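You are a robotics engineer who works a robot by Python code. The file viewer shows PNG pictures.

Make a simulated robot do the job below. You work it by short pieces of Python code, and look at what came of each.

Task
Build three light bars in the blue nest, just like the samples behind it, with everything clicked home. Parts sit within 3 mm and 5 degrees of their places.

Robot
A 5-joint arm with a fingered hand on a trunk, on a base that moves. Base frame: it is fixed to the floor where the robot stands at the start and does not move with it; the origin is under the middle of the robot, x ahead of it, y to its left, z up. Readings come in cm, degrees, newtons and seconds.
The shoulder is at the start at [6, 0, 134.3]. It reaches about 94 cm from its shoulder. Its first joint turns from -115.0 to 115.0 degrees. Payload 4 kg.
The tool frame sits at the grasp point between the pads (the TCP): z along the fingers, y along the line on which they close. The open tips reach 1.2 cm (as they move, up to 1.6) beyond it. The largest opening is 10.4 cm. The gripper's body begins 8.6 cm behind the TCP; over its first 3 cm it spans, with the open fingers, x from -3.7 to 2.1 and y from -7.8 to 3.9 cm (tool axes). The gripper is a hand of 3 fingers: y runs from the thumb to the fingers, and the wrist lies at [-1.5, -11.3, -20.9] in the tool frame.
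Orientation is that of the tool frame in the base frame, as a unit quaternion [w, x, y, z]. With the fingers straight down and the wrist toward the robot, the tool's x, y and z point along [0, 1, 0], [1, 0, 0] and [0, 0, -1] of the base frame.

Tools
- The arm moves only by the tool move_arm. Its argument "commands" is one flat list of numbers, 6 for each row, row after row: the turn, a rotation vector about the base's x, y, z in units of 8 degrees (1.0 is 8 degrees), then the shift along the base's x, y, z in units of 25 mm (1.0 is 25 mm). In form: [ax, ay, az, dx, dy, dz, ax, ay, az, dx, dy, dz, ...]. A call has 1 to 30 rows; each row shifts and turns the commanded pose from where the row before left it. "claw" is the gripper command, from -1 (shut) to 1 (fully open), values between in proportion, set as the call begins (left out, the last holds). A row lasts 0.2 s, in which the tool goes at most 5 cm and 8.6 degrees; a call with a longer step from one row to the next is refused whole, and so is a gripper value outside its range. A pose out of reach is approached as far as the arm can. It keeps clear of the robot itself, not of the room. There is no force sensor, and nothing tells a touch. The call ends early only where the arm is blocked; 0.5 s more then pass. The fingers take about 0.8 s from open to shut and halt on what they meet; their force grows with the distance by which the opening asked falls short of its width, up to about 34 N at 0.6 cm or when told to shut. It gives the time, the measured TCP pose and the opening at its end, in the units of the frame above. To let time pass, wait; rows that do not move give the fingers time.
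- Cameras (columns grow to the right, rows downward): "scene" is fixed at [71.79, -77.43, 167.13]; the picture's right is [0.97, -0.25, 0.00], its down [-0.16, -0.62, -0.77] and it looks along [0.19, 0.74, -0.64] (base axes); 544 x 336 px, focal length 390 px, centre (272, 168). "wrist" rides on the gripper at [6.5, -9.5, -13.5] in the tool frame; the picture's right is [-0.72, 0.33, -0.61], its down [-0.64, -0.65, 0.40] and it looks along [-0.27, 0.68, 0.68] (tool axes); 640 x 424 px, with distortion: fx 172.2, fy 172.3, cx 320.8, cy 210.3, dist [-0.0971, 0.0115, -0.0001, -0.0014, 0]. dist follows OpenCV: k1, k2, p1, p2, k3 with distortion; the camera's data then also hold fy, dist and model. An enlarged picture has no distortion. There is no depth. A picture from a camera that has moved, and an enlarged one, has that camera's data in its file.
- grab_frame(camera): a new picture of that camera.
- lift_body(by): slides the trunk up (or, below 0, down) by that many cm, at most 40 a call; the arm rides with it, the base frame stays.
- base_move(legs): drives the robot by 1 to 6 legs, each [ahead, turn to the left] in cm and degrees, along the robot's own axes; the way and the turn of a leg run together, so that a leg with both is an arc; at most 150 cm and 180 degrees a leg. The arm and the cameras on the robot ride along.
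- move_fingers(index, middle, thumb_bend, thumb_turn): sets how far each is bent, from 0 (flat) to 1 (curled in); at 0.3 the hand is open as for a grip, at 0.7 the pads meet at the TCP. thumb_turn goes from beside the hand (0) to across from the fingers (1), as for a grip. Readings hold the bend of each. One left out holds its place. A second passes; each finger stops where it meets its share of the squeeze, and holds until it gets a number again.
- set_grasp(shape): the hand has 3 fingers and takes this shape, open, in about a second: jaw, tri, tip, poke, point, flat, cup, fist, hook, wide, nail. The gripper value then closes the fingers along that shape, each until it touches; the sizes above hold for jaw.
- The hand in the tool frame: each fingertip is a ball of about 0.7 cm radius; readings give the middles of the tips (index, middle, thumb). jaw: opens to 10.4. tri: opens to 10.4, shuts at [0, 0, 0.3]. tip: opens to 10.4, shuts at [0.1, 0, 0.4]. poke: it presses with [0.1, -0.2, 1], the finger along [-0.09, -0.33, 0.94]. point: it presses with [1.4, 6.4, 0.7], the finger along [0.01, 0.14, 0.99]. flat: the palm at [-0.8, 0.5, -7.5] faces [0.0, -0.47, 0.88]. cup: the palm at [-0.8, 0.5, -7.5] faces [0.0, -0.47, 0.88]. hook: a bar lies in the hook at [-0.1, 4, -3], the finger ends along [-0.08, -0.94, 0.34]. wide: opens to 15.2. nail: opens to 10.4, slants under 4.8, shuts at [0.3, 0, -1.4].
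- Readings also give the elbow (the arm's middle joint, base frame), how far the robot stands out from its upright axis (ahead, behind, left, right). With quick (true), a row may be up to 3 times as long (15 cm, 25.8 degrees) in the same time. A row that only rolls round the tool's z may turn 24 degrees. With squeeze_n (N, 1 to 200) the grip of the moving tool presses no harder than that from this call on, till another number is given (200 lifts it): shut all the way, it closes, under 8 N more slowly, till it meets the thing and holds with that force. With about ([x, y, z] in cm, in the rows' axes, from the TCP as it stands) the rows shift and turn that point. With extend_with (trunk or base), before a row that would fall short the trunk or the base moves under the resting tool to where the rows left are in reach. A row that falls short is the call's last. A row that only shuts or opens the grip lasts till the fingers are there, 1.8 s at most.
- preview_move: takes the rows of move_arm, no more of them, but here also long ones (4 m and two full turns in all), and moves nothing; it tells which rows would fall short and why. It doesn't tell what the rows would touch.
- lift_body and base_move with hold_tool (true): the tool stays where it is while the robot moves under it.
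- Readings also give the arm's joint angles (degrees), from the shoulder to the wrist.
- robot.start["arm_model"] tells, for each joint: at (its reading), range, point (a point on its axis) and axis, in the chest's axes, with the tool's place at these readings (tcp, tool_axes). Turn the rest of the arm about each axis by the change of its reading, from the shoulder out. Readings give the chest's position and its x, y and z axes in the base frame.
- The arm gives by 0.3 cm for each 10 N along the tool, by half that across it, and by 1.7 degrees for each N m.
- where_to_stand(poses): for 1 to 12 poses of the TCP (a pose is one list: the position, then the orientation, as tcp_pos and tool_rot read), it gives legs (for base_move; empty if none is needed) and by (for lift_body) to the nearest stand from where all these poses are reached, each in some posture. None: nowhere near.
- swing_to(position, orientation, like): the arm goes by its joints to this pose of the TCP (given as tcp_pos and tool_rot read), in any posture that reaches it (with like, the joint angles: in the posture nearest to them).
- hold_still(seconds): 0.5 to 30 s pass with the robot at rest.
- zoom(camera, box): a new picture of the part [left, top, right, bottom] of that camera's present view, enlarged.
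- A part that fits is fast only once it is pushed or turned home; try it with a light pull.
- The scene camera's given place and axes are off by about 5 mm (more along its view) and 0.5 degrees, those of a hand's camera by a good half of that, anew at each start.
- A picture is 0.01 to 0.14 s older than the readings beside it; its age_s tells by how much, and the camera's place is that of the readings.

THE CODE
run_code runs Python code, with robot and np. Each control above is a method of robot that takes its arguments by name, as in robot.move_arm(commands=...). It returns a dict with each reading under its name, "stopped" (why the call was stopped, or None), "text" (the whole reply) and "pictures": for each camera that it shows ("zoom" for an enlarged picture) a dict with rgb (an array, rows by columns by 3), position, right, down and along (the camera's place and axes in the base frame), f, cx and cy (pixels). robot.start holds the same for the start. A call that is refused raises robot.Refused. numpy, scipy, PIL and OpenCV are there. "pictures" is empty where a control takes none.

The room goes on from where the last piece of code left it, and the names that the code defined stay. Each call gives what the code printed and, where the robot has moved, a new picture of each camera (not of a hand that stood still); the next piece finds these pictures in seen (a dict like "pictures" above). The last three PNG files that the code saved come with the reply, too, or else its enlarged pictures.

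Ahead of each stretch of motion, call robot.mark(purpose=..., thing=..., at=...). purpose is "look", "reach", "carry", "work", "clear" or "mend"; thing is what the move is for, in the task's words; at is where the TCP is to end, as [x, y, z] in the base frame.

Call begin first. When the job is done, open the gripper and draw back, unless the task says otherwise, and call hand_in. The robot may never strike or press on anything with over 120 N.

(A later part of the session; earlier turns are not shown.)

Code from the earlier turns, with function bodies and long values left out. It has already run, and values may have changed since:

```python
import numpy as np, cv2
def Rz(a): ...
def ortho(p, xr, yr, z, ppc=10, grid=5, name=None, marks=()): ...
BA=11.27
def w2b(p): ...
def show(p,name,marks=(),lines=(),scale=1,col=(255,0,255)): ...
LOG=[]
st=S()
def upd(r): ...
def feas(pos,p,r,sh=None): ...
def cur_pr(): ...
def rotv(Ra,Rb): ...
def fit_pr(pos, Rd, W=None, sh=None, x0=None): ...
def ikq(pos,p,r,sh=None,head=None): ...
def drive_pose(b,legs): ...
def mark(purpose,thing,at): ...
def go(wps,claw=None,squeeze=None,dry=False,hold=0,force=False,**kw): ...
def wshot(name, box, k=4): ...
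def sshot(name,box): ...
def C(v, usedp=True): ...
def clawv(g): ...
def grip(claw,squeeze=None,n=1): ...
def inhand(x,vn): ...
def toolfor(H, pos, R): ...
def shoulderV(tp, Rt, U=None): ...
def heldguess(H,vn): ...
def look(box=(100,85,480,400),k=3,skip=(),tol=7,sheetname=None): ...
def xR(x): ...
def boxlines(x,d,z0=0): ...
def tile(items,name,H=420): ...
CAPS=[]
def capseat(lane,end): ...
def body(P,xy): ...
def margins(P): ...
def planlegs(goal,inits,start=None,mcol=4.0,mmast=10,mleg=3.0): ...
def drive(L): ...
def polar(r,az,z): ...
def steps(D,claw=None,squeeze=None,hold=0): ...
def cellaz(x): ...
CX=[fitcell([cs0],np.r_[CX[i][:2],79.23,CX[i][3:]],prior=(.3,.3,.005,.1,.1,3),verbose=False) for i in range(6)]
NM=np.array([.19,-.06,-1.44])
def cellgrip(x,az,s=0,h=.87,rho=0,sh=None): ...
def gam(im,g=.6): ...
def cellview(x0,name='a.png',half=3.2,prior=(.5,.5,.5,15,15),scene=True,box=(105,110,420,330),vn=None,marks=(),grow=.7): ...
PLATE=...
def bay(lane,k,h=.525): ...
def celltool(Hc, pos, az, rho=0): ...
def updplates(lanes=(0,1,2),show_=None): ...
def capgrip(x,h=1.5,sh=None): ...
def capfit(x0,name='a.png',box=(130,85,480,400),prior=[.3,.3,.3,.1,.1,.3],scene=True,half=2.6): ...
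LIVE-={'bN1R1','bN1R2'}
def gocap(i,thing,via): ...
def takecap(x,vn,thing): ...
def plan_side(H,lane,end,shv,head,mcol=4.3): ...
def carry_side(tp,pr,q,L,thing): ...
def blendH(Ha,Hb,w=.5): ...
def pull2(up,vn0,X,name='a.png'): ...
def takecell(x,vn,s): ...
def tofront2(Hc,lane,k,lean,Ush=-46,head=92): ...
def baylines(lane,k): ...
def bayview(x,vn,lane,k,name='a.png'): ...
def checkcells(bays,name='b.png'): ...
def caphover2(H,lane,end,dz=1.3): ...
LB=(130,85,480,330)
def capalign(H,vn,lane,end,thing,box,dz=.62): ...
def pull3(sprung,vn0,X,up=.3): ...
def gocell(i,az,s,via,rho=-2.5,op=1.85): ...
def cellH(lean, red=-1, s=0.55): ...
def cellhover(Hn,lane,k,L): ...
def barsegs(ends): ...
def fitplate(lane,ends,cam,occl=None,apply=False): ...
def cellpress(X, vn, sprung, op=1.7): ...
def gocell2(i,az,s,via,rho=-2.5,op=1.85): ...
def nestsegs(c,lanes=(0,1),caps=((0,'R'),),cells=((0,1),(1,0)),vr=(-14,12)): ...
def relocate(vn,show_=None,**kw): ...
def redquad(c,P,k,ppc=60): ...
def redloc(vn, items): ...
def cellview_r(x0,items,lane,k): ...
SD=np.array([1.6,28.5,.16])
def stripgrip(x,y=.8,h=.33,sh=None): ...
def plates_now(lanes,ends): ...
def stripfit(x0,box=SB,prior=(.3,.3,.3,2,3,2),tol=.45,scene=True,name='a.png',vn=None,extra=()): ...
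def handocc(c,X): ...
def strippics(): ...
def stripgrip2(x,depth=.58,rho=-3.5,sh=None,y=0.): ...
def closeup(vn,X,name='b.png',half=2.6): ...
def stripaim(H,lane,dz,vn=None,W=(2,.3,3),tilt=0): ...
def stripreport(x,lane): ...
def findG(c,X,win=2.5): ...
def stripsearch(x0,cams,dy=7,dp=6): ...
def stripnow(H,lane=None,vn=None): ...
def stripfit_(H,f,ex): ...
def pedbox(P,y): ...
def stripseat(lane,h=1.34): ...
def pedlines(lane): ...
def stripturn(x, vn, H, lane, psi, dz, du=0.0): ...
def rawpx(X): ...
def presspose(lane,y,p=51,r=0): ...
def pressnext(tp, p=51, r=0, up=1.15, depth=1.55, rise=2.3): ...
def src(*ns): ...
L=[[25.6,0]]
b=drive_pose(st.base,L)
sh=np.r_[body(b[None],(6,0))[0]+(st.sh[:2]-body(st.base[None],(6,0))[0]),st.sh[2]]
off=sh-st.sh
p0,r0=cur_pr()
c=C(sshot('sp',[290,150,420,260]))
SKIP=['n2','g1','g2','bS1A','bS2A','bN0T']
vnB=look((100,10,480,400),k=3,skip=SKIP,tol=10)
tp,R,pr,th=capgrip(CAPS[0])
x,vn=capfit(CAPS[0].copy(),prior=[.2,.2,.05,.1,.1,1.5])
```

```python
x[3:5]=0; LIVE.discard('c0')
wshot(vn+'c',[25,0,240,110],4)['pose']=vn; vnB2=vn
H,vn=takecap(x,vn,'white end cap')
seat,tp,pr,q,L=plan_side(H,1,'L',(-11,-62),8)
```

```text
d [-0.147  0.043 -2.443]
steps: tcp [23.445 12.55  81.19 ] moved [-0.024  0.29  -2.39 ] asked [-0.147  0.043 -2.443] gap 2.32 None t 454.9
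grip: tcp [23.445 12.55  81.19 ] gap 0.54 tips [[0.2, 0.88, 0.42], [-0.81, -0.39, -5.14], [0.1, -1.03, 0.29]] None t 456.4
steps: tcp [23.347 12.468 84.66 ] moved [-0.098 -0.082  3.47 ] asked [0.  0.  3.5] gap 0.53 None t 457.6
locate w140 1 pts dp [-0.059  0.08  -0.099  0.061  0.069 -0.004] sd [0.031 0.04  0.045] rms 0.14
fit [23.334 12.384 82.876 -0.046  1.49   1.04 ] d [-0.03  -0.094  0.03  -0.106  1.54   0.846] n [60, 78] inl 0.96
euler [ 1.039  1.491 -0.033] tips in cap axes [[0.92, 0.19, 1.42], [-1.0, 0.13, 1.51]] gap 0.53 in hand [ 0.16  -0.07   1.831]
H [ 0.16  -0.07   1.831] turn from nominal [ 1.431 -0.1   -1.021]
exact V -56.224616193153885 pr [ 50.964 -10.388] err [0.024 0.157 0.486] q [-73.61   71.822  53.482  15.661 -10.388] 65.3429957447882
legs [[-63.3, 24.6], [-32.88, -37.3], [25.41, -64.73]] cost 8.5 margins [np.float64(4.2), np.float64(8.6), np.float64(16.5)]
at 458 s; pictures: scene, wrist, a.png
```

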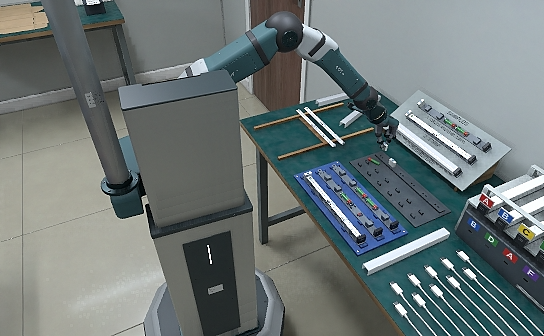

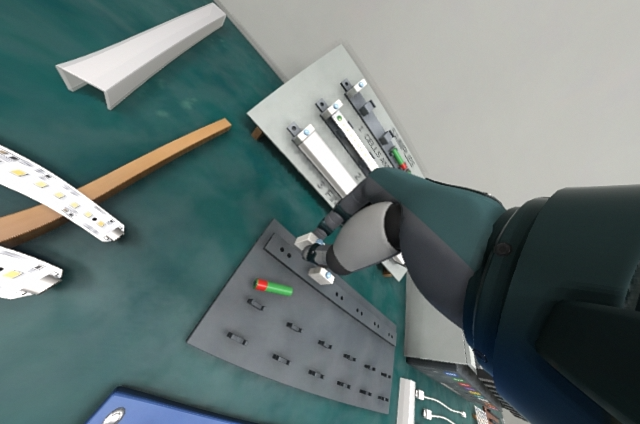

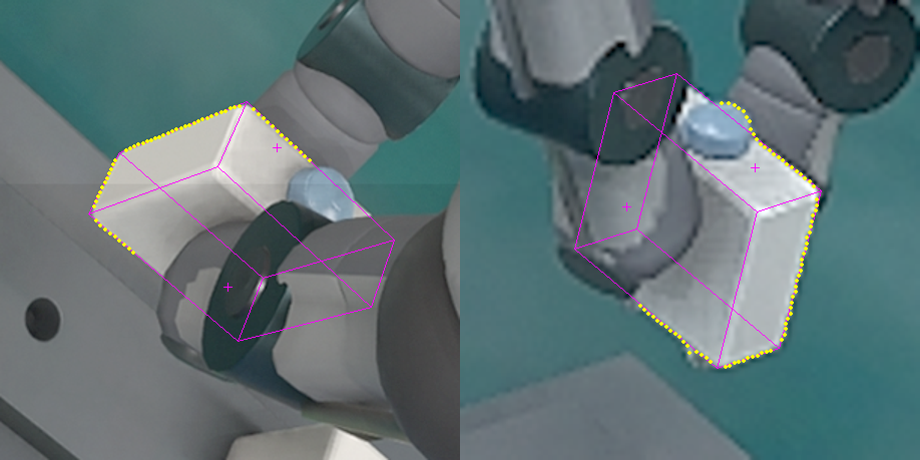

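```python
seat,tp,pr,q,L=plan_side(H,1,'L',(-11,-60),8)
carry_side(tp,pr,q,L,'white end cap')
SKIP=['n2','n1','g0','g1','g2','c0','c1']
caphover2(H,1,'L')
x,vn=capfit(lambda v: heldguess(H,v),box=LB,prior=[.2,.2,.2,4,4,3]); H2=inhand(x,vn); print('x-seat',x[:3]-seat,'dH',H2[0]-H[0],rotv(H2[1],H[1]))
```

```text
exact V -56.224616193153885 pr [ 50.964 -10.47 ] err [0.016 0.107 0.328] q [-73.389  67.834  61.812  11.318 -10.47 ] 63.388415865568746
legs [[-55.93, 25.05], [-38.6, -34.23], [25.27, -68.25]] cost 8.4 margins [np.float64(4.3), np.float64(8.7), np.float64(16.5)]
go 34 rows: tcp [-87.401  36.709  88.98 ] err [-0.005 -0.156 -0.02 ] [ 0.068 -0.092  0.297] gap 0.55 stop None
["joints allow a turn about the tool's z of: [0.0, 0.0]"]
drive: base [-17.096 -60.516   9.93 ] err [-0.151  0.324  1.93 ] sh [-11.382 -59.791 112.324] t 473.9 None []
aim [-0.692 13.732 82.67 ] [ 50.964 -10.585] turn left [0.005 0.035 0.107]
go 10 rows: tcp [-0.557 13.836 82.63 ] err [ 0.135  0.103 -0.04 ] [-0.192  0.062 -0.247] gap 0.36 stop None
["joints allow a turn about the tool's z of: [0.0, 0.0]"]
locate w141 4 pts dp [ 0.062  0.05  -0.074 -0.019  0.012  0.01 ] sd [0.025 0.024 0.037] rms 0.16
fit [-0.548 13.797 80.84  -1.167  0.755 90.658] d [ 0.003  0.061  0.012 -1.051 -0.359  0.547] n [62, 35] inl 0.98
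euler [90.659  1.223 -0.255] tips in cap axes [[0.83, 0.18, 1.43], [-1.01, 0.08, 1.47]] gap 0.36 in hand [ 0.157 -0.009  1.82 ]
x-seat [0.091 0.086 1.309] dH [-0.003  0.061 -0.011] [ 0.976 -0.359 -0.672]
at 477 s; pictures: scene, wrist, a.png
```

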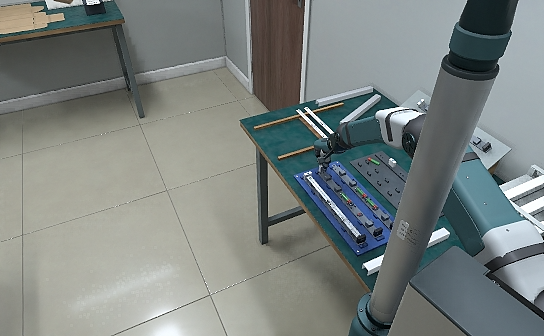

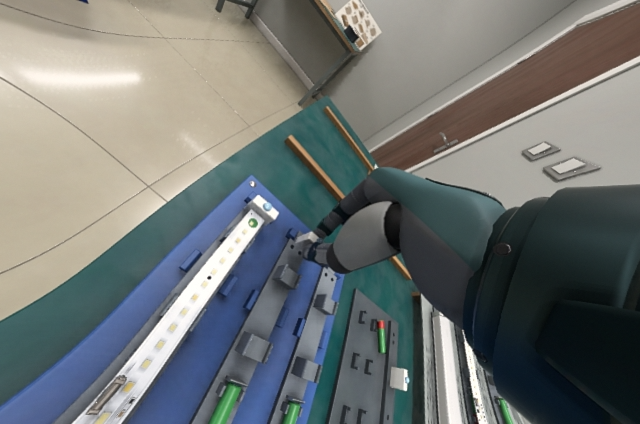

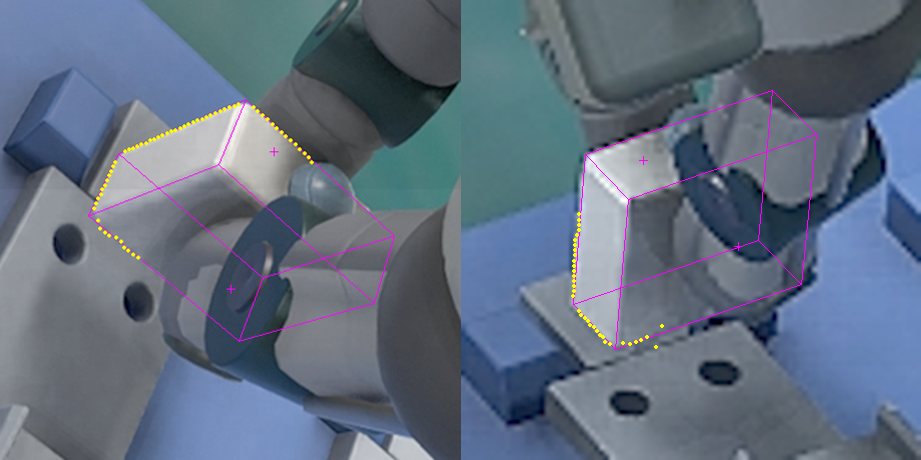

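```python
H=blendH(H,H2,.7)
x,vn=capalign(H,vn,1,'L','white end cap',LB,dz=.7)
```

```text
aim [-0.686 13.667 82.061] [ 50.277 -10.039] turn left [0.002 0.015 0.048]
go 1 rows: tcp [-0.71  13.581 81.91 ] err [-0.068 -0.159 -0.115] [ 0.106 -0.28   0.162] gap 0.36 stop None
["joints allow a turn about the tool's z of: [0.0, 0.0]"]
locate w142 4 pts dp [-0.111 -0.135  0.355 -0.068 -0.08   0.038] sd [0.038 0.036 0.041] rms 6.34
dropped ['bN0T', 'bN1L1']
locate w142 2 pts dp [ 0.156  0.034  0.073 -0.044 -0.091  0.048] sd [0.047 0.035 0.05 ] rms 0.26
fit [-0.715 13.778 80.257 -0.705  0.15  91.369] d [ 0.     0.012  0.008 -0.71  -0.129  0.942] n [62, 32] inl 1.00
euler [91.368  0.546 -0.346] tips in cap axes [[0.83, 0.16, 1.43], [-1.01, 0.1, 1.46]] gap 0.36 in hand [ 0.157 -0.015  1.816]
x-seat [-0.075  0.067  0.725]
at 477 s; pictures: scene, wrist, a.png
```

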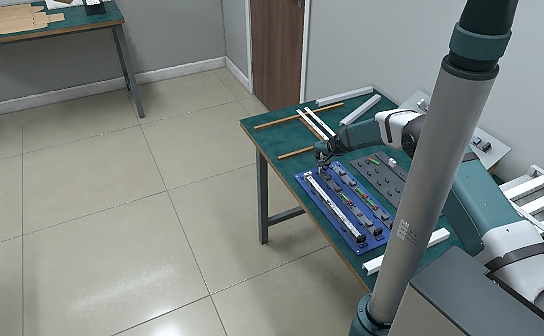

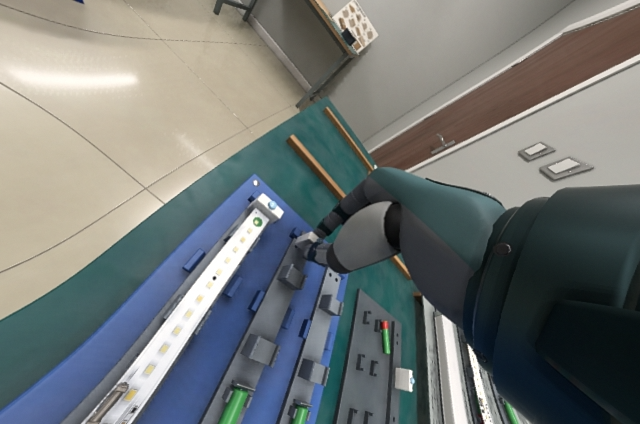

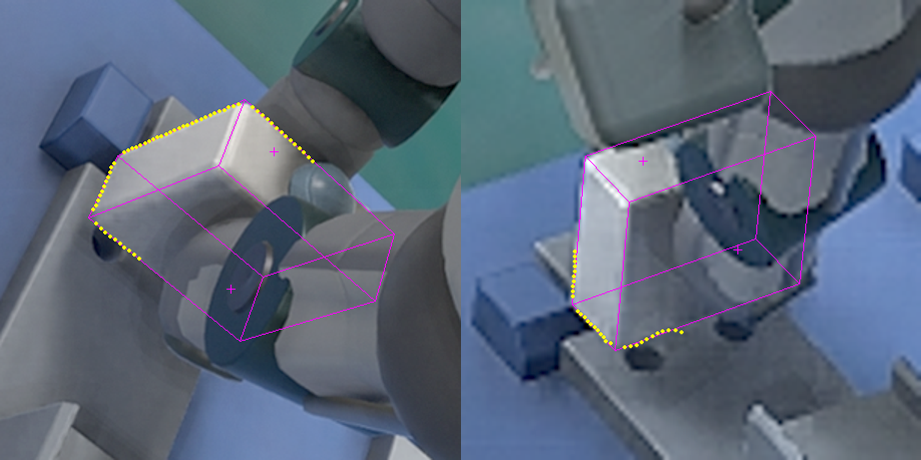

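```python
SKIP=['n2','n1','g0','g1','g2','c0','c1','bN0T','bN1L1','bN1L2']
steps([(.06,-.05,-.15),(0,0,-.22),(0,0,-.2)],hold=1)
x,vn=capfit(lambda v: heldguess(H,v),box=LB,prior=[.15,.15,.15,2,2,2]); print('x-seat',x[:3]-seat)
```

```text
steps: tcp [-0.549 13.467 81.67 ] moved [ 0.161 -0.114 -0.24 ] asked [ 0.06 -0.05 -0.57] gap 0.36 None t 478.8
locate w143 1 pts dp [ 0.063 -0.025  0.021 -0.058  0.035 -0.014] sd [0.041 0.032 0.041] rms 0.03
fit [-0.568 13.578 79.843 -0.011 -0.064 90.747] d [-0.012  0.021  0.015 -0.141  0.252  0.401] n [62, 30] inl 1.00
euler [90.747 -0.034 -0.048] tips in cap axes [[0.83, 0.17, 1.41], [-1.0, 0.08, 1.46]] gap 0.36 in hand [ 0.168 -0.006  1.808]
x-seat [ 0.071 -0.134  0.312]
at 479 s; pictures: scene, wrist, a.png
```

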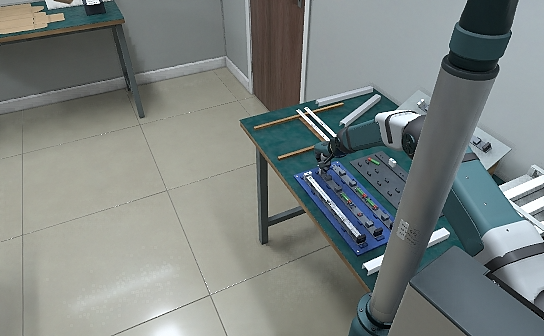

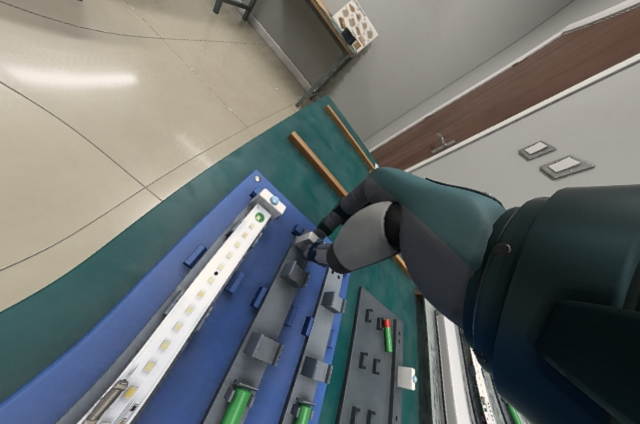

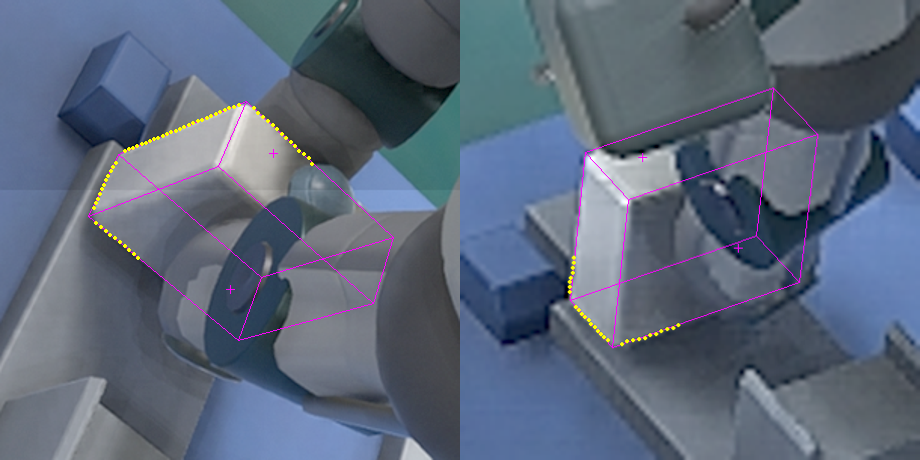

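```python
steps([(-.04,.07,.12),(-.03,.06,0),(0,0,-.2)],hold=1)
x,vn=capfit(lambda v: heldguess(H,v),box=LB,prior=[.15,.15,.15,2,2,2]); print('x-seat',x[:3]-seat)
```

```text
steps: tcp [-0.727 13.645 81.55 ] moved [-0.179  0.178 -0.12 ] asked [-0.07  0.13 -0.08] gap 0.36 None t 479.9
locate w144 1 pts dp [ 0.101 -0.027  0.062 -0.026 -0.052 -0.001] sd [0.044 0.033 0.043] rms 0.22
fit [-0.692 13.664 79.684 -1.154  2.169 90.26 ] d [-0.011 -0.019 -0.042 -2.248  0.875 -0.164] n [62, 32] inl 1.00
euler [90.284  2.113  0.651] tips in cap axes [[0.82, 0.19, 1.5], [-1.02, 0.09, 1.48]] gap 0.36 in hand [ 0.173 -0.048  1.863]
x-seat [-0.052 -0.047  0.152]
at 480 s; pictures: scene, wrist, a.png
```

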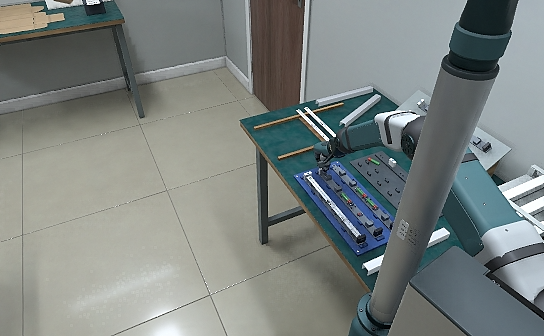

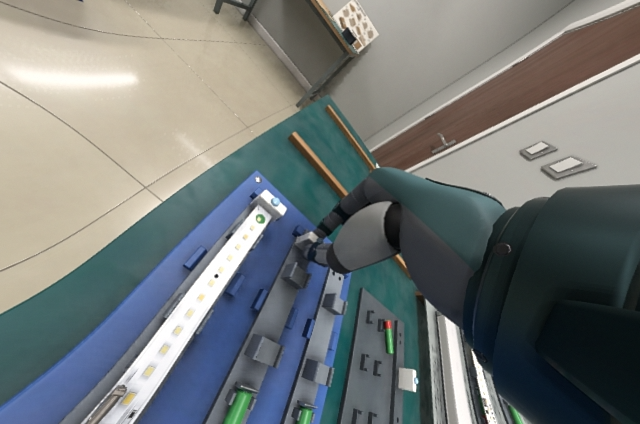

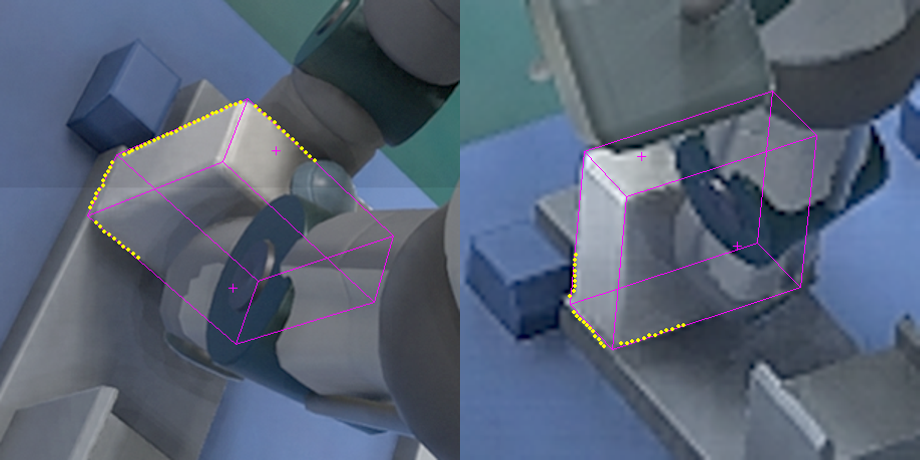

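```python
z0=st.p[2]
steps([(.02,0,-.25),(0,0,-.3),(0,0,-.3),(0,0,-.3)],claw=-1,squeeze=32,hold=2)
x,vn=capfit(lambda v: heldguess(H,v),box=LB,prior=[.15,.15,.25,2,2,2]); print('x-seat',x[:3]-seat,'sprung',st.p[2]-(z0-.17-1.15))
```

```text
steps: tcp [-0.606 13.692 81.36 ] moved [ 0.122  0.047 -0.19 ] asked [ 0.02  0.   -1.15] gap 0.33 None t 481.1
locate w145 1 pts dp [ 0.112 -0.097 -0.048 -0.041 -0.007 -0.05 ] sd [0.043 0.034 0.042] rms 0.27
fit [-0.641 13.713 79.553 -0.806  4.555 90.604] d [-0.009 -0.002  0.037 -4.131  2.673  0.277] n [63, 26] inl 0.97
euler [90.718  3.393  2.405] tips in cap axes [[0.66, 0.12, 1.42], [-1.0, 0.1, 1.45]] gap 0.33 in hand [ 0.162 -0.028  1.785]
x-seat [-0.001  0.002  0.022] sprung 1.1300000000000097
at 481 s; pictures: scene, wrist, a.png
```

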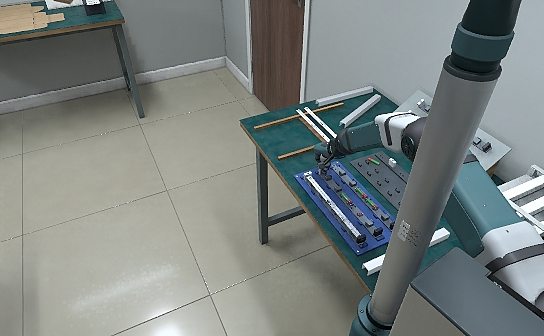

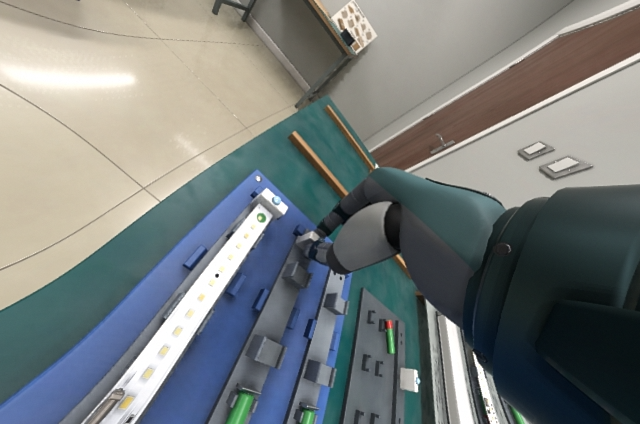

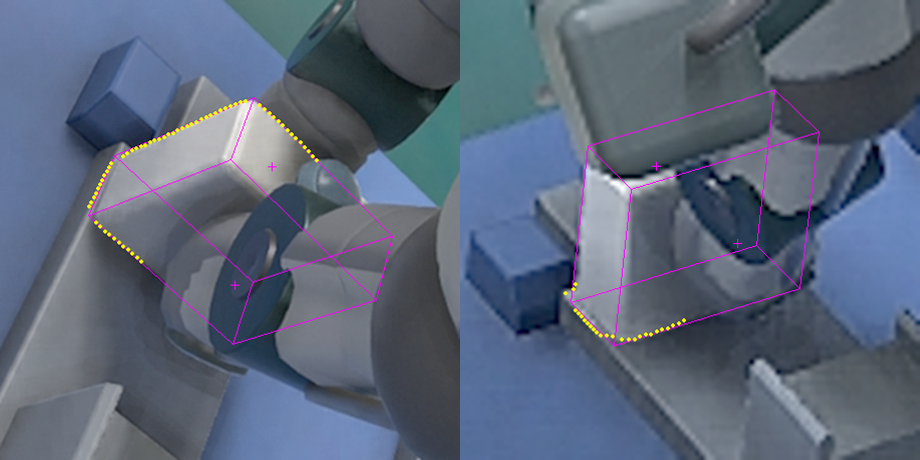

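```python
pull3(1.1,vn,seat,.35)
```

```text
steps: tcp [-0.676 13.696 81.67 ] moved [-0.071  0.004  0.31 ] asked [0.   0.   1.45] gap 0.46 None t 482.3
at 482 s; pictures: scene, wrist, a.png, b.png
```

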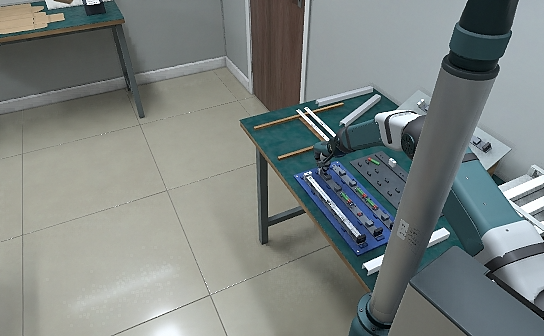

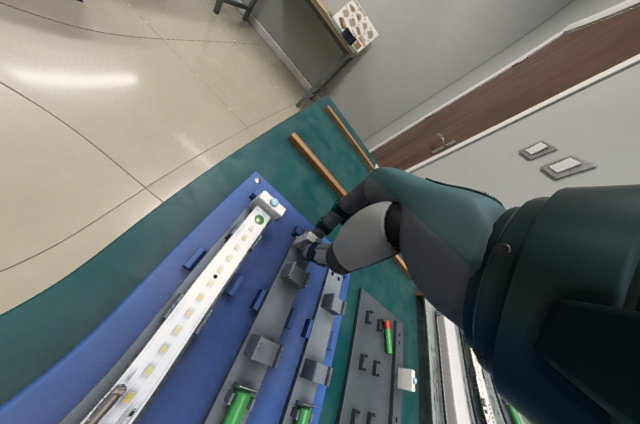

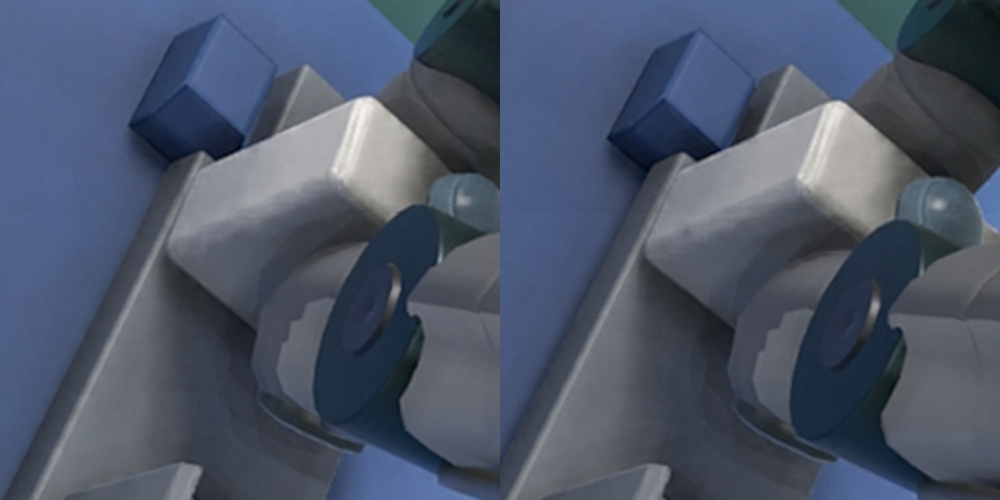

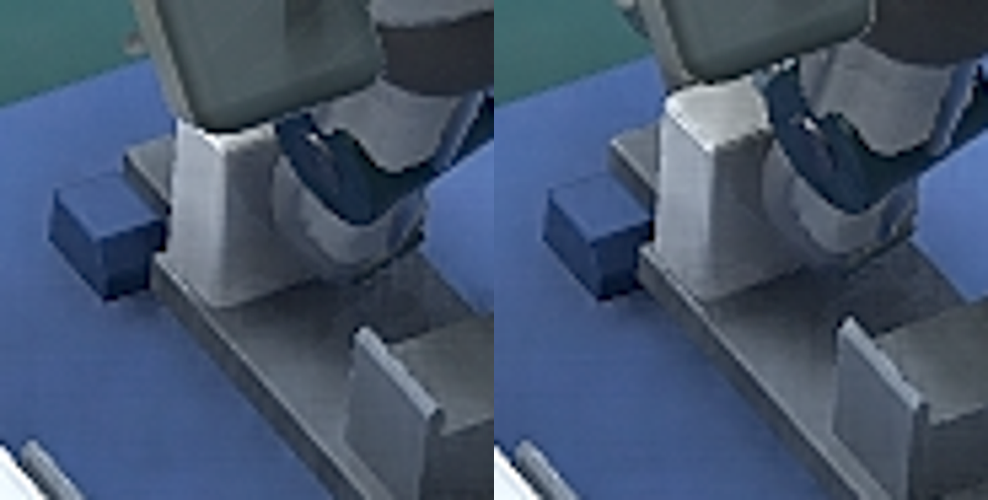

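```python
steps([(0.03,0,-.18),(0,0,-.15)],hold=1)
mark('clear','white end cap',st.p+[0,0,5])
steps([(0,0,0)],claw=clawv(1.5),squeeze=34,hold=1)
for k in('bN1L1','bN1L2'): LIVE.discard(k)
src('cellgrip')
print(cellH(0))
for Vs in(-2,0,2,3,4,6):
    sh=np.array([-46,Vs,st.sh[2]])
    try:
        tp,R,pr=cellgrip(CX[0],18.9,-.6,rho=-2.5,sh=sh)
    except Exception as e: print(e); break
    Hc=(R.T@(CX[0][:3]-tp),R.T@xR(CX[0]))
    tq,Rt=celltool(Hc,bay(1,1),-90+PLATE[1][5]); prq,e=fit_pr(tq,Rt,sh=sh)
    print(Vs,pr,'needV',round(shoulderV(tq,Rt,-46),1),prq,e.round(1),ikq(tq,*prq,sh=sh,head=88))
```

```text
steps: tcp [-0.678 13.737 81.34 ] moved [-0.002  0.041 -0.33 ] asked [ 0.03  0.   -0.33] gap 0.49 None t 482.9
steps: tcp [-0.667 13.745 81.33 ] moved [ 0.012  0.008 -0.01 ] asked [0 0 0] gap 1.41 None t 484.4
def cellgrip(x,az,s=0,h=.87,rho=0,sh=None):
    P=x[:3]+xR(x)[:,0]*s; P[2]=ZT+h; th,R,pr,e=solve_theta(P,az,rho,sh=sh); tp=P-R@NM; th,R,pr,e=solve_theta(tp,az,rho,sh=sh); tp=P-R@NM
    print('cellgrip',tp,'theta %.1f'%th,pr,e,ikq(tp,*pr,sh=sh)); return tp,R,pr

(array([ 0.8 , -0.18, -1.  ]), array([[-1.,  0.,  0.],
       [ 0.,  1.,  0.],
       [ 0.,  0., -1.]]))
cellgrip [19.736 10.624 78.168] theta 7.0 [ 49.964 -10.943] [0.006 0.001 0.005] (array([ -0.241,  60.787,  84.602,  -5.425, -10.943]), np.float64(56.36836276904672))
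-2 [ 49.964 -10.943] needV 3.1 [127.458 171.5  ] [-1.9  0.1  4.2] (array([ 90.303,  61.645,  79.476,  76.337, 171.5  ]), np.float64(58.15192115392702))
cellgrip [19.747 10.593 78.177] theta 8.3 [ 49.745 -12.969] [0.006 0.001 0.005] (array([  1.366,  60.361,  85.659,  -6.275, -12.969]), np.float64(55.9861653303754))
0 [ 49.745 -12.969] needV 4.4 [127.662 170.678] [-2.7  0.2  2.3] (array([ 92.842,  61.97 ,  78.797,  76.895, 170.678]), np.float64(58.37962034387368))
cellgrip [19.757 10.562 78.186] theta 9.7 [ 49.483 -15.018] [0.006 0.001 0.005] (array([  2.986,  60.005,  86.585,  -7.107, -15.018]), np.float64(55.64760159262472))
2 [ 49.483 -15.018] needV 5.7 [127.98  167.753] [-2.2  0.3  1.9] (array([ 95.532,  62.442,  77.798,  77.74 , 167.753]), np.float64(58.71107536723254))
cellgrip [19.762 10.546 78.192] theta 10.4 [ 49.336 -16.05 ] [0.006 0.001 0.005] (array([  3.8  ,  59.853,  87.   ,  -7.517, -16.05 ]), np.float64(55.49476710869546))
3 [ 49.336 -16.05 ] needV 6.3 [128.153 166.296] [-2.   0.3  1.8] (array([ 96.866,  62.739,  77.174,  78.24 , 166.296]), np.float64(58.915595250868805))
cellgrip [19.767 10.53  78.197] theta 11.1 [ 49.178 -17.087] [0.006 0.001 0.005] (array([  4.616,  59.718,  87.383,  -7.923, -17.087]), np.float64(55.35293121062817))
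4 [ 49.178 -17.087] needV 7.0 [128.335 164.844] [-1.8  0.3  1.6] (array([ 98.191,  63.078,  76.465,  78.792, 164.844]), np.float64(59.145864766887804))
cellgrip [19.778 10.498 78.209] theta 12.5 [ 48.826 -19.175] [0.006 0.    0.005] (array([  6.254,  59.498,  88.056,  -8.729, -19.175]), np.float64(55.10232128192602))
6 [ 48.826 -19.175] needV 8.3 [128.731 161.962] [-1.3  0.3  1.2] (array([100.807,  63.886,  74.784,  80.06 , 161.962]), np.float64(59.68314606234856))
at 484 s; pictures: scene, wrist
```

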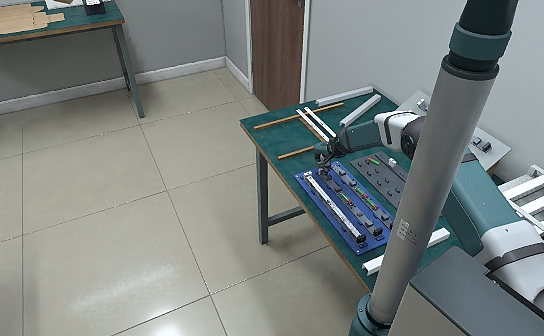

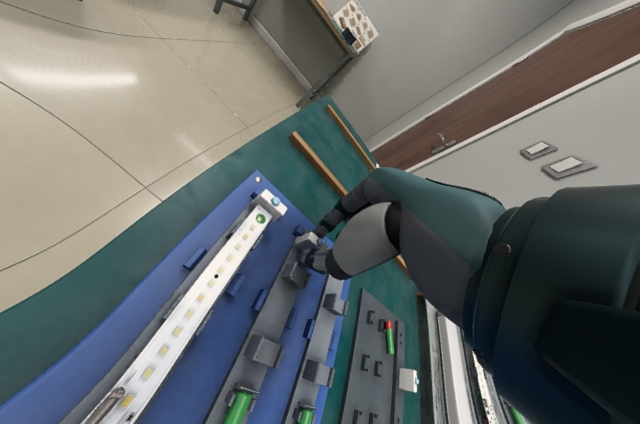

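```python
def lg(l):
    q=np.array(l['joint angles'],float)[[0,1,3,5,6]]; b=w2b([*l['robot x, y, heading'][:2],0])
    return '%.1f %s pr %.1f %.1f gap %.2f base %.1f %.1f %.1f %s'%(l['clock'],w2b(l['tcp_pos']).round(2),q[1]+q[2]+q[3]-90,q[4],l['finger_gap'],b[0],b[1],l['robot x, y, heading'][2]-BA,l['shape'])
ii=[i for i,l in enumerate(LOG) if abs(l['joint angles'][6])>140]
print(ii)
for i in range(ii[0]-9,ii[-1]+5): print(lg(LOG[i]))
print('cell picks:')
for i,l in enumerate(LOG):
    if l['shape']=='nail' and w2b(l['tcp_pos'])[2]<78.6 and l['finger_gap']<1.2 and LOG[i-1]['finger_gap']>1.4: print(lg(l))
```

```text
[181, 182, 183, 184, 185, 186, 187, 188, 189]
343.7 [-6.21 -6.41 80.73] pr 49.6 -27.7 gap 1.75 base -45.7 2.3 84.8 nail
345.0 [-6.2  -6.4  80.75] pr 49.7 -27.7 gap 0.00 base -45.7 2.3 84.8 nail
346.6 [-5.98 -6.43 79.84] pr 49.3 -27.2 gap 0.00 base -45.7 2.3 84.7 nail
348.7 [-5.94 -6.25 80.05] pr 49.6 -27.5 gap 0.00 base -45.7 2.3 84.8 nail
349.6 [-6.3  -6.54 81.02] pr 49.7 -27.8 gap 0.00 base -45.7 2.3 84.7 nail
352.2 [19.7   3.87 80.54] pr 49.9 -9.5 gap 1.81 base -45.7 2.3 84.8 nail
353.4 [19.55  3.92 78.22] pr 49.8 -9.5 gap 1.81 base -45.7 2.3 84.8 nail
354.7 [19.51  3.92 78.2 ] pr 49.9 -9.5 gap 0.55 base -45.7 2.3 84.8 nail
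355.7 [19.5   3.83 80.62] pr 49.8 -9.5 gap 0.54 base -45.7 2.3 84.8 nail
361.7 [-6.6   0.63 80.84] pr 127.5 164.4 gap 0.56 base -45.7 2.3 84.8 nail
362.5 [-6.6   0.69 80.38] pr 127.3 164.4 gap 0.56 base -45.7 2.3 84.8 nail
363.5 [-6.66  0.65 79.43] pr 127.4 164.4 gap 0.54 base -45.7 2.3 84.8 nail
365.0 [-6.65  0.62 78.92] pr 127.5 164.6 gap 0.44 base -45.7 2.3 84.8 nail
366.3 [-6.69  0.61 79.08] pr 127.3 164.3 gap 1.84 base -45.7 2.3 84.8 nail
367.5 [-6.37 -0.13 80.82] pr 127.4 164.2 gap 1.77 base -45.7 2.3 84.8 nail
368.8 [-6.36 -0.11 80.81] pr 127.3 164.3 gap 0.00 base -45.7 2.3 84.8 nail
370.3 [-6.54  0.05 79.76] pr 127.2 164.7 gap 0.00 base -45.7 2.3 84.7 nail
371.0 [-6.53  0.08 79.88] pr 127.3 164.5 gap 0.00 base -45.7 2.3 84.8 nail
376.6 [ 4.32  9.97 86.47] pr 52.8 0.1 gap 0.00 base -45.7 2.3 84.8 nail
379.1 [ 7.05 39.3  86.46] pr 52.8 0.1 gap 0.00 base -43.1 32.4 85.1 nail
380.1 [ 7.05 39.32 86.45] pr 52.8 0.1 gap 9.73 base -43.1 32.4 85.1 jaw
381.9 [ 7.11 39.57 81.79] pr 52.8 0.1 gap 2.70 base -43.1 32.4 85.1 jaw
cell picks:
101.1 [ 18.68 -11.09  78.25] pr 49.5 -20.6 gap 0.59 base -17.1 -82.3 10.5 nail
177.0 [15.8  -5.28 78.25] pr 48.2 -23.6 gap 0.68 base -19.7 -82.2 19.8 nail
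247.4 [15.8  -0.67 78.18] pr 45.9 -31.1 gap 0.56 base -16.6 -75.2 5.2 nail
319.0 [15.93  4.31 78.31] pr 43.2 -38.3 gap 0.80 base -16.1 -63.1 6.5 nail
354.7 [19.51  3.92 78.2 ] pr 49.9 -9.5 gap 0.55 base -45.7 2.3 84.8 nail
400.5 [ 4.3  38.33 78.5 ] pr 49.5 0.1 gap 1.12 base -44.2 22.3 84.9 nail
at 484 s; pictures: none, as the robot has not moved
```

```python
for Vs in(11,12.5,14):
    sh=np.array([-46,Vs,st.sh[2]]); tp,R,pr=cellgrip(CX[0],18.9,-.6,rho=-2.5,sh=sh)
    Hc=(R.T@(CX[0][:3]-tp),R.T@xR(CX[0]))
    tq,Rt=celltool(Hc,bay(1,1),-90+PLATE[1][5]); prq,e=fit_pr(tq,Rt,sh=sh)
    print(Vs,pr,'needV',round(shoulderV(tq,Rt,-46),1),prq,e.round(1),ikq(tq,*prq,sh=sh,head=84))
sh=np.array([-46,12.5,st.sh[2]]); tp,R,pr=cellgrip(CX[0],18.9,-.6,rho=-2.5,sh=sh)
T=[tp+R@(NM+np.array(v)) for v in[(0,1.6,0),(0,2.9,-.65),(0,-1.6,0),(0,-2.8,-.45),(0,-4,-.9)]]; print(np.round(T,2))
a=ortho(C(vnB),(13,26),(5,17),79.7,50,1,None,T); b=ortho(C('sq'),(13,26),(5,17),79.7,50,1,None,T); tile([gam(a,.8),gam(b,.8)],'a.png',650)
h=np.radians(84); goal=np.array([-46-6*np.cos(h),12.5-6*np.sin(h),84]); dv=goal[1]-st.base[1]
L=planlegs(goal,[[(-25,75-st.base[2]),(dv*.6,41),(dv*.5,-24)],[(-28,55),(34,51),(dv*.65,-18)]],mcol=min(4.3,margins(st.base[None])[0][0]-.3),mmast=9)
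```

```text
cellgrip [19.804 10.415 78.244] theta 16.2 [ 47.73  -24.466] [ 0.006 -0.     0.005] (array([ 10.367,  59.242,  89.209, -10.72 , -24.466]), np.float64(54.668826434419124))
11 [ 47.73  -24.466] needV 11.8 [129.913 154.911] [-0.4  0.1  0.4] (array([103.105,  66.757,  68.885,  84.271, 154.911]), np.float64(61.46574413344534))
cellgrip [19.812 10.39  78.256] theta 17.3 [ 47.337 -26.071] [ 0.006 -0.     0.005] (array([ 11.601,  59.246,  89.41 , -11.319, -26.071]), np.float64(54.592419636099585))
12.5 [ 47.337 -26.071] needV 12.8 [130.328 152.849] [-0.2  0.1  0.2] (array([104.914,  67.893,  66.575,  85.86 , 152.849]), np.float64(62.11979514220134))
cellgrip [19.821 10.364 78.269] theta 18.5 [ 46.913 -27.681] [ 0.005 -0.     0.005] (array([ 12.833,  59.288,  89.547, -11.922, -27.681]), np.float64(54.54063662676048))
14 [ 46.913 -27.681] needV 13.9 [130.774 150.814] [ 0. -0. -0.] (array([106.682,  69.179,  63.97 ,  87.625, 150.814]), np.float64(62.82727574227443))
cellgrip [19.812 10.39  78.256] theta 17.3 [ 47.337 -26.071] [ 0.006 -0.     0.005] (array([ 11.601,  59.246,  89.41 , -11.319, -26.071]), np.float64(54.592419636099585))
[[21.02 11.45 79.64]
 [22.16 12.04 80.32]
 [17.99 10.41 79.5 ]
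 [16.8  10.14 79.88]
 [15.6   9.88 80.25]]
legs [[-25.19, 65.9], [35.38, 40.03], [50.16, -31.87]] cost 8.0 margins [np.float64(4.3), np.float64(8.8), np.float64(24.9)]
at 484 s; pictures: a.png
```

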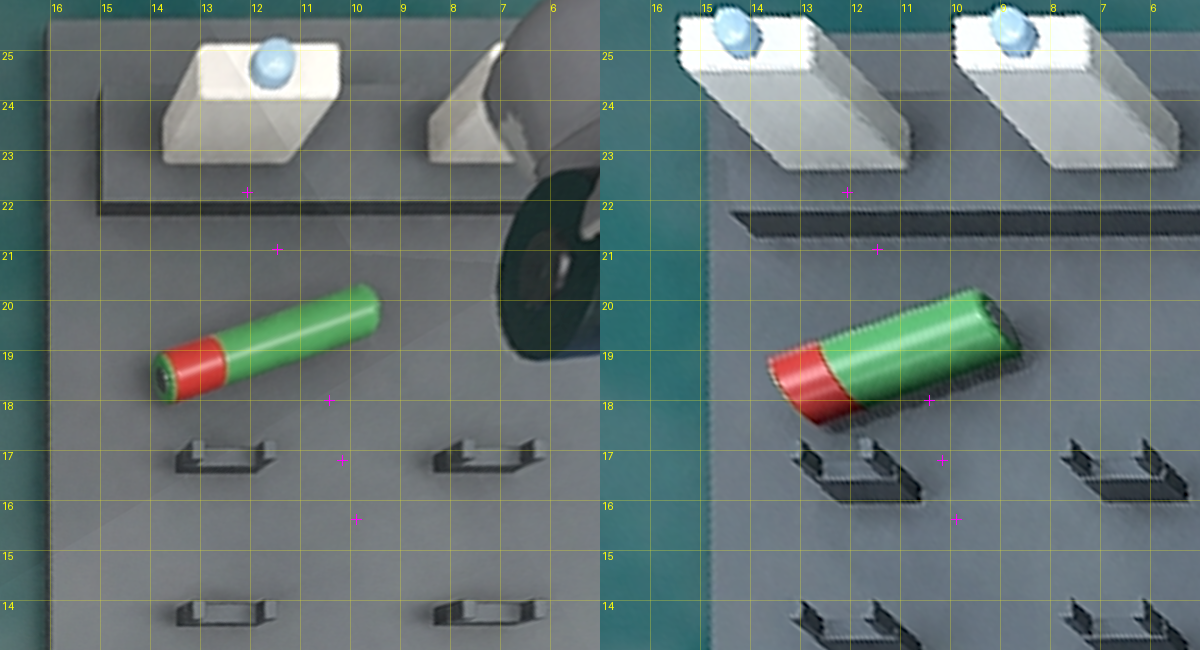

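```python
p0,r0=cur_pr(); a0=np.degrees(np.arctan2(*(st.p-st.sh)[1::-1]))
h=np.radians(84); goal=np.array([-46-6*np.cos(h),13-6*np.sin(h),84]); dv=goal[1]-st.base[1]
L=planlegs(goal,[[(-25,75-st.base[2]),(dv*.6,41),(dv*.5,-24)]],mcol=min(4.3,margins(st.base[None])[0][0]-.3),mmast=9)
go([(st.p+[0,0,1.5],p0,r0,1.2),(st.p+[0,-.3,5],p0,r0),(polar(47,st.base[2]+62,88),49,-20)],v=4.8,w=8.3,blend=2.5,acc=1.3)
mark('reach','cell',[19.8,10.4,78.3])
drive(L)
print(plates_now((1,),{1:'RL'}))
upd(robot.set_grasp(shape='nail'))
tp,R,pr=cellgrip(CX[0],18.9,-.6,rho=-2.5)
a=np.degrees(np.arctan2(*(tp-st.sh)[1::-1])); r=np.linalg.norm((tp-st.sh)[:2])
go([(polar(47,55,88),*pr),(polar(r-8,a+10,87),*pr),(tp+[-.5,0,5.5],*pr),(tp+[0,0,3.6],*pr,2),(tp+[0,0,2.3],*pr,1.0)],cyl=True,claw=clawv(1.85),squeeze=34,v=4.8,w=8.3,blend=2.5,acc=1.2,hold=1)
SKIP=['n2','g1','g2','bS1A','bS2A','bN0T','c0']
x,vn=cellview(CX[0].copy(),prior=(.3,.3,.05,4,1))
```

```text
legs [[-25.19, 65.9], [35.4, 39.92], [50.63, -31.75]] cost 8.0 margins [np.float64(4.3), np.float64(8.8), np.float64(24.6)]
go 11 rows: tcp [  3.125 -15.224  88.15 ] err [-0.06 -0.26  0.15] [-0.064  0.023 -0.017] gap 1.42 stop None
["joints allow a turn about the tool's z of: [0.0, 0.0]"]
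drive: base [-46.163   7.863  83.93 ] err [ 0.463  0.835 -0.07 ] sh [-45.692  13.813 112.402] t 494.9 None []
1 [-0.012  0.014  0.     0.    -0.    -0.033]
{1: array([-0.584, -1.165, 79.532,  0.   , -0.   ,  0.224])}
cellgrip [19.82  10.367 78.267] theta 18.4 [ 46.955 -27.527] [ 0.005 -0.     0.005] (array([ 86.716,  59.026,  90.298, -12.369, -27.527]), np.float64(54.253807506175086))
go 32 rows: tcp [19.795 10.402 80.45 ] err [-0.025  0.035 -0.117] [-0.079  0.113  0.121] gap 1.84 stop None
["joints allow a turn about the tool's z of: [0.0, 0.0]"]
locate w146 0 pts dp [-0.087 -0.012  0.048 -0.014 -0.009  0.077] sd [0.06 0.06 0.06] rms None
cellfit [ 19.201  11.652  79.231 108.975  -0.002] [413, 87] inl 0.86
tips z [81.571 81.763] mid-cell (cell axes) [-0.717 -0.169  2.435] in hand [ 1.687 -0.29   0.661] [ 0.949 -0.001 -0.316] gap 1.84
at 503 s; pictures: scene, wrist, a.png
```

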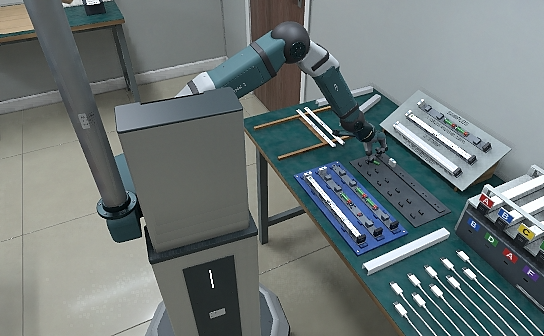

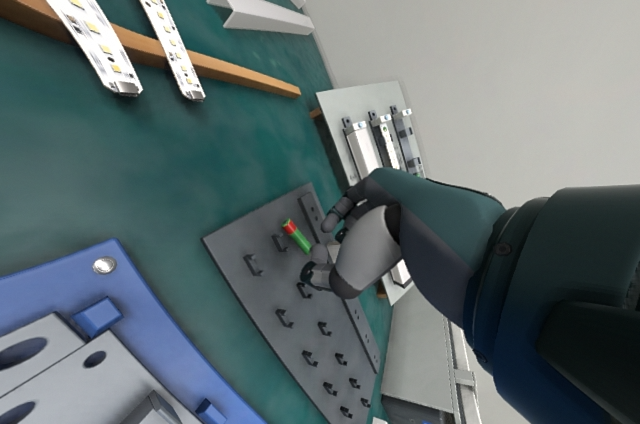

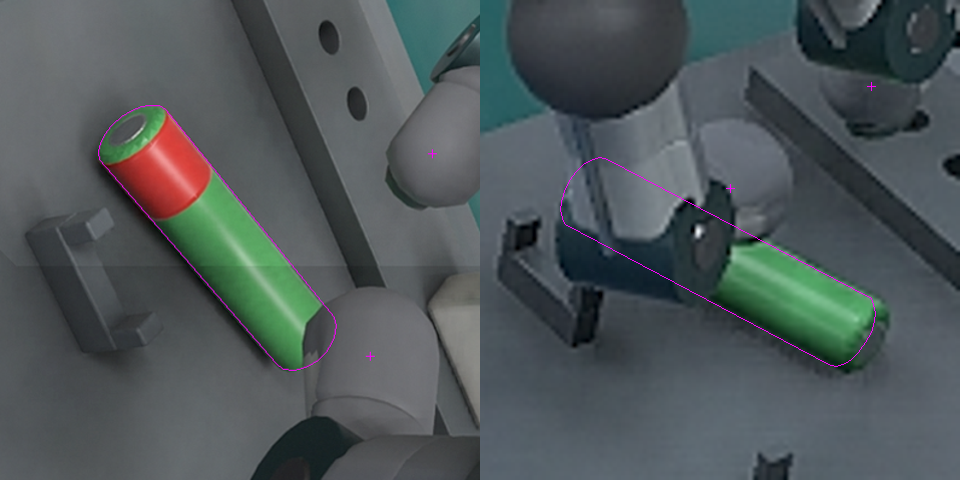

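```python
takecell(x,vn,-.55)
grip(-1,5)
mark('carry','cell',st.p+[0,0,2.4])
steps([(0,0,.8)]*3,hold=1)
Hn=cellH(0,red=1,s=-.55)
x,vn=cellview(lambda v: np.r_[x[:2],x[2]+2.4,x[3:]],prior=(.4,.4,.4,8,12)); Hc=inhand(x,vn); print(cellaz(x))
```

```text
cellfit [ 19.191  11.657  79.236 108.887   0.047] [413] inl 0.98
wrist only [-0.01   0.006  0.004] mid [-0.723 -0.177  2.432] d [-0.224  0.106  0.   ] -2.096776653210327
steps: tcp [19.534 10.423 78.51 ] moved [-0.261  0.021 -1.94 ] asked [-0.224  0.106 -2.097] gap 1.84 None t 504.7
tips z [79.633 79.824]
grip: tcp [19.512 10.418 78.53 ] gap 0.51 tips [[0.39, 0.83, -1.3], [-0.89, -0.45, -5.29], [0.31, -1.29, -1.52]] None t 506.2
steps: tcp [19.659 10.49  80.64 ] moved [0.147 0.073 2.11 ] asked [0.  0.  2.4] gap 0.5 None t 507.4
locate w147 0 pts dp [-0.011 -0.015 -0.109  0.118  0.015  0.127] sd [0.06 0.06 0.06] rms None
cellfit [ 18.983  11.461  81.455 110.357  -3.868] [336, 68] inl 0.87
tips z [81.893 82.04 ] mid-cell (cell axes) [-0.386 -0.05   0.487] in hand [ 0.843 -0.309 -1.038] [ 0.967 -0.025 -0.252] gap 0.5
(np.float64(110.3572794992127), np.float64(-3.8680689045541747))
at 507 s; pictures: scene, wrist, a.png
```

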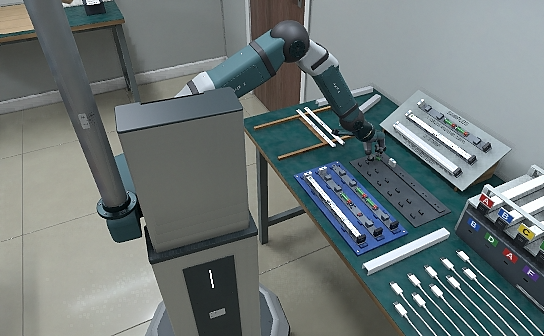

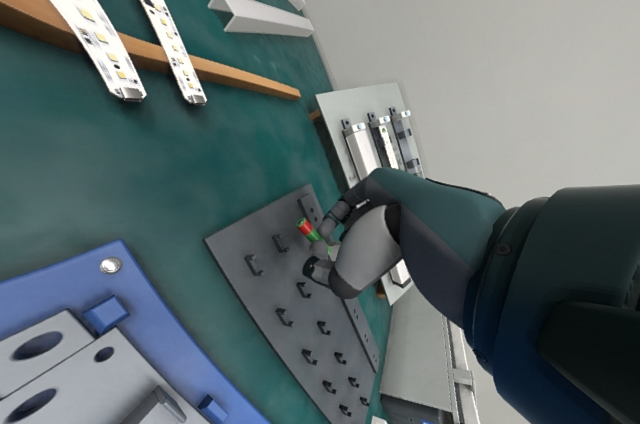

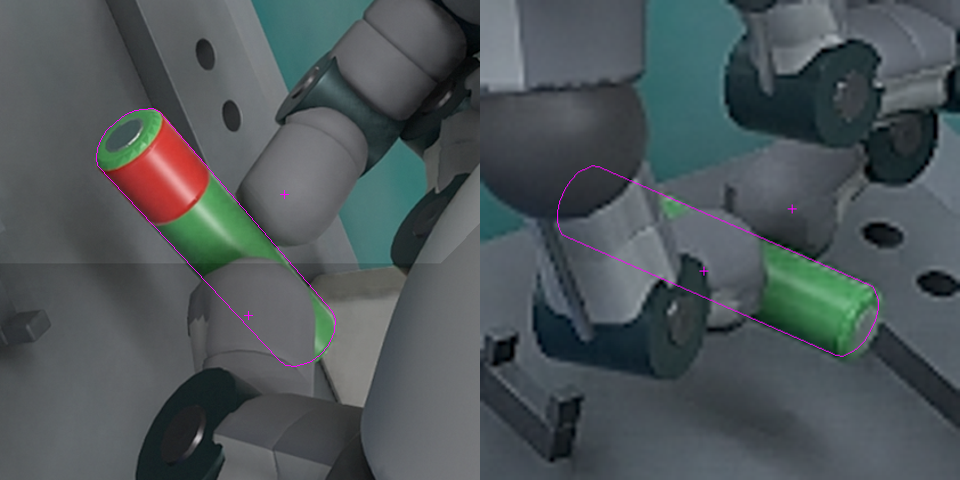

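```python
B=bay(1,1); tq,Rt=celltool(Hc,B,-90+PLATE[1][5]); prq,e=fit_pr(tq,Rt,W=[1,2,2]); tq=B-feas(tq,*prq)[0]@Hc[0]; print(tq,prq,e,ikq(tq,*prq))
p0,r0=cur_pr()
wps=[(st.p+[-1.5,-.5,4.5],p0,r0+3),(np.array([13,6,87.5]),53,-3),(np.array([8,2,88]),72,40),(np.array([2.5,-3,87.5]),110,120),(tq+[0,0,5],*prq),(tq+[0,0,1.7],*prq,1.5)]
PS=go(wps,dry=True,v=4.5,w=8.3,blend=2,acc=1.3)
KP=np.array([[6.5,-9.5,-13.5],[.3,-3.7,-2.3],[.3,3,-3.9],[-.9,-.45,-5.3],Hc[0]+2.2*Hc[1][:,0],Hc[0]-2.2*Hc[1][:,0],[-1.5,-11.3,-20.9]])
for ps in PS[::2]: print(ps[0].round(1),round(ps[2]),round(ps[3]),(ps[0]+KP@ps[1].T)[:,2].round(1))
```

```text
[-0.829 -4.642 79.309] [130.334 153.384] [ 2.283 -0.248 -0.582] (array([106.61 ,  67.678,  66.671,  85.985, 153.384]), np.float64(62.0933552911586))
31 rows True every row is in reach
fingertips at the last pose, as now bent (base frame): [[116.3, -4.2, 83.5], [117.4, -4.0, 88.1], [118.3, -3.8, 83.7]]
[19.2 10.3 82.2] 47 -27 [ 92.6  84.1  85.9  87.4  82.7  83.  102. ]
[16.6  8.8 85.9] 49 -18 [ 97.3  87.9  89.8  91.2  86.8  86.6 106.1]
[13.5  6.4 87.3] 53 -5 [100.4  89.5  91.2  92.6  88.7  87.8 108.2]
[11.7  4.9 87.6] 58 8 [102.4  90.3  91.3  92.9  89.5  88.  109.3]
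[10.1  3.7 87.8] 64 22 [103.9  90.8  91.   92.8  89.9  88.1 110.1]
[ 8.6  2.5 87.9] 70 35 [104.8  91.4  90.6  92.8  90.1  88.2 110.7]
[ 7.4  1.5 87.9] 76 48 [105.2  91.7  90.1  92.6  90.   88.3 111. ]
[ 6.5  0.7 87.9] 82 62 [105.   91.8  89.5  92.4  89.7  88.3 111.2]
[ 5.6 -0.2 87.8] 89 75 [104.4  91.8  89.1  92.3  89.3  88.3 111.3]
[ 4.6 -1.1 87.7] 95 89 [103.5  91.7  89.   92.3  88.9  88.3 111.2]
[ 3.7 -1.9 87.6] 102 103 [102.4  91.4  89.   92.3  88.5  88.4 111.1]
[ 2.7 -2.8 87.5] 109 117 [101.4  91.   89.4  92.4  88.2  88.4 110.7]
[ 1.4 -3.5 86.4] 117 131 [ 99.1  89.5  88.9  91.6  87.   87.4 109. ]
[ 0.  -4.2 85.1] 125 145 [ 96.8  87.6  88.3  90.5  85.7  86.1 106.6]
[-0.8 -4.6 83.6] 130 153 [ 94.7  85.8  87.3  89.   84.3  84.5 104.1]
[-0.8 -4.6 81. ] 130 153 [ 92.   83.1  84.7  86.3  81.7  81.8 101.4]
at 507 s; pictures: scene, wrist
```

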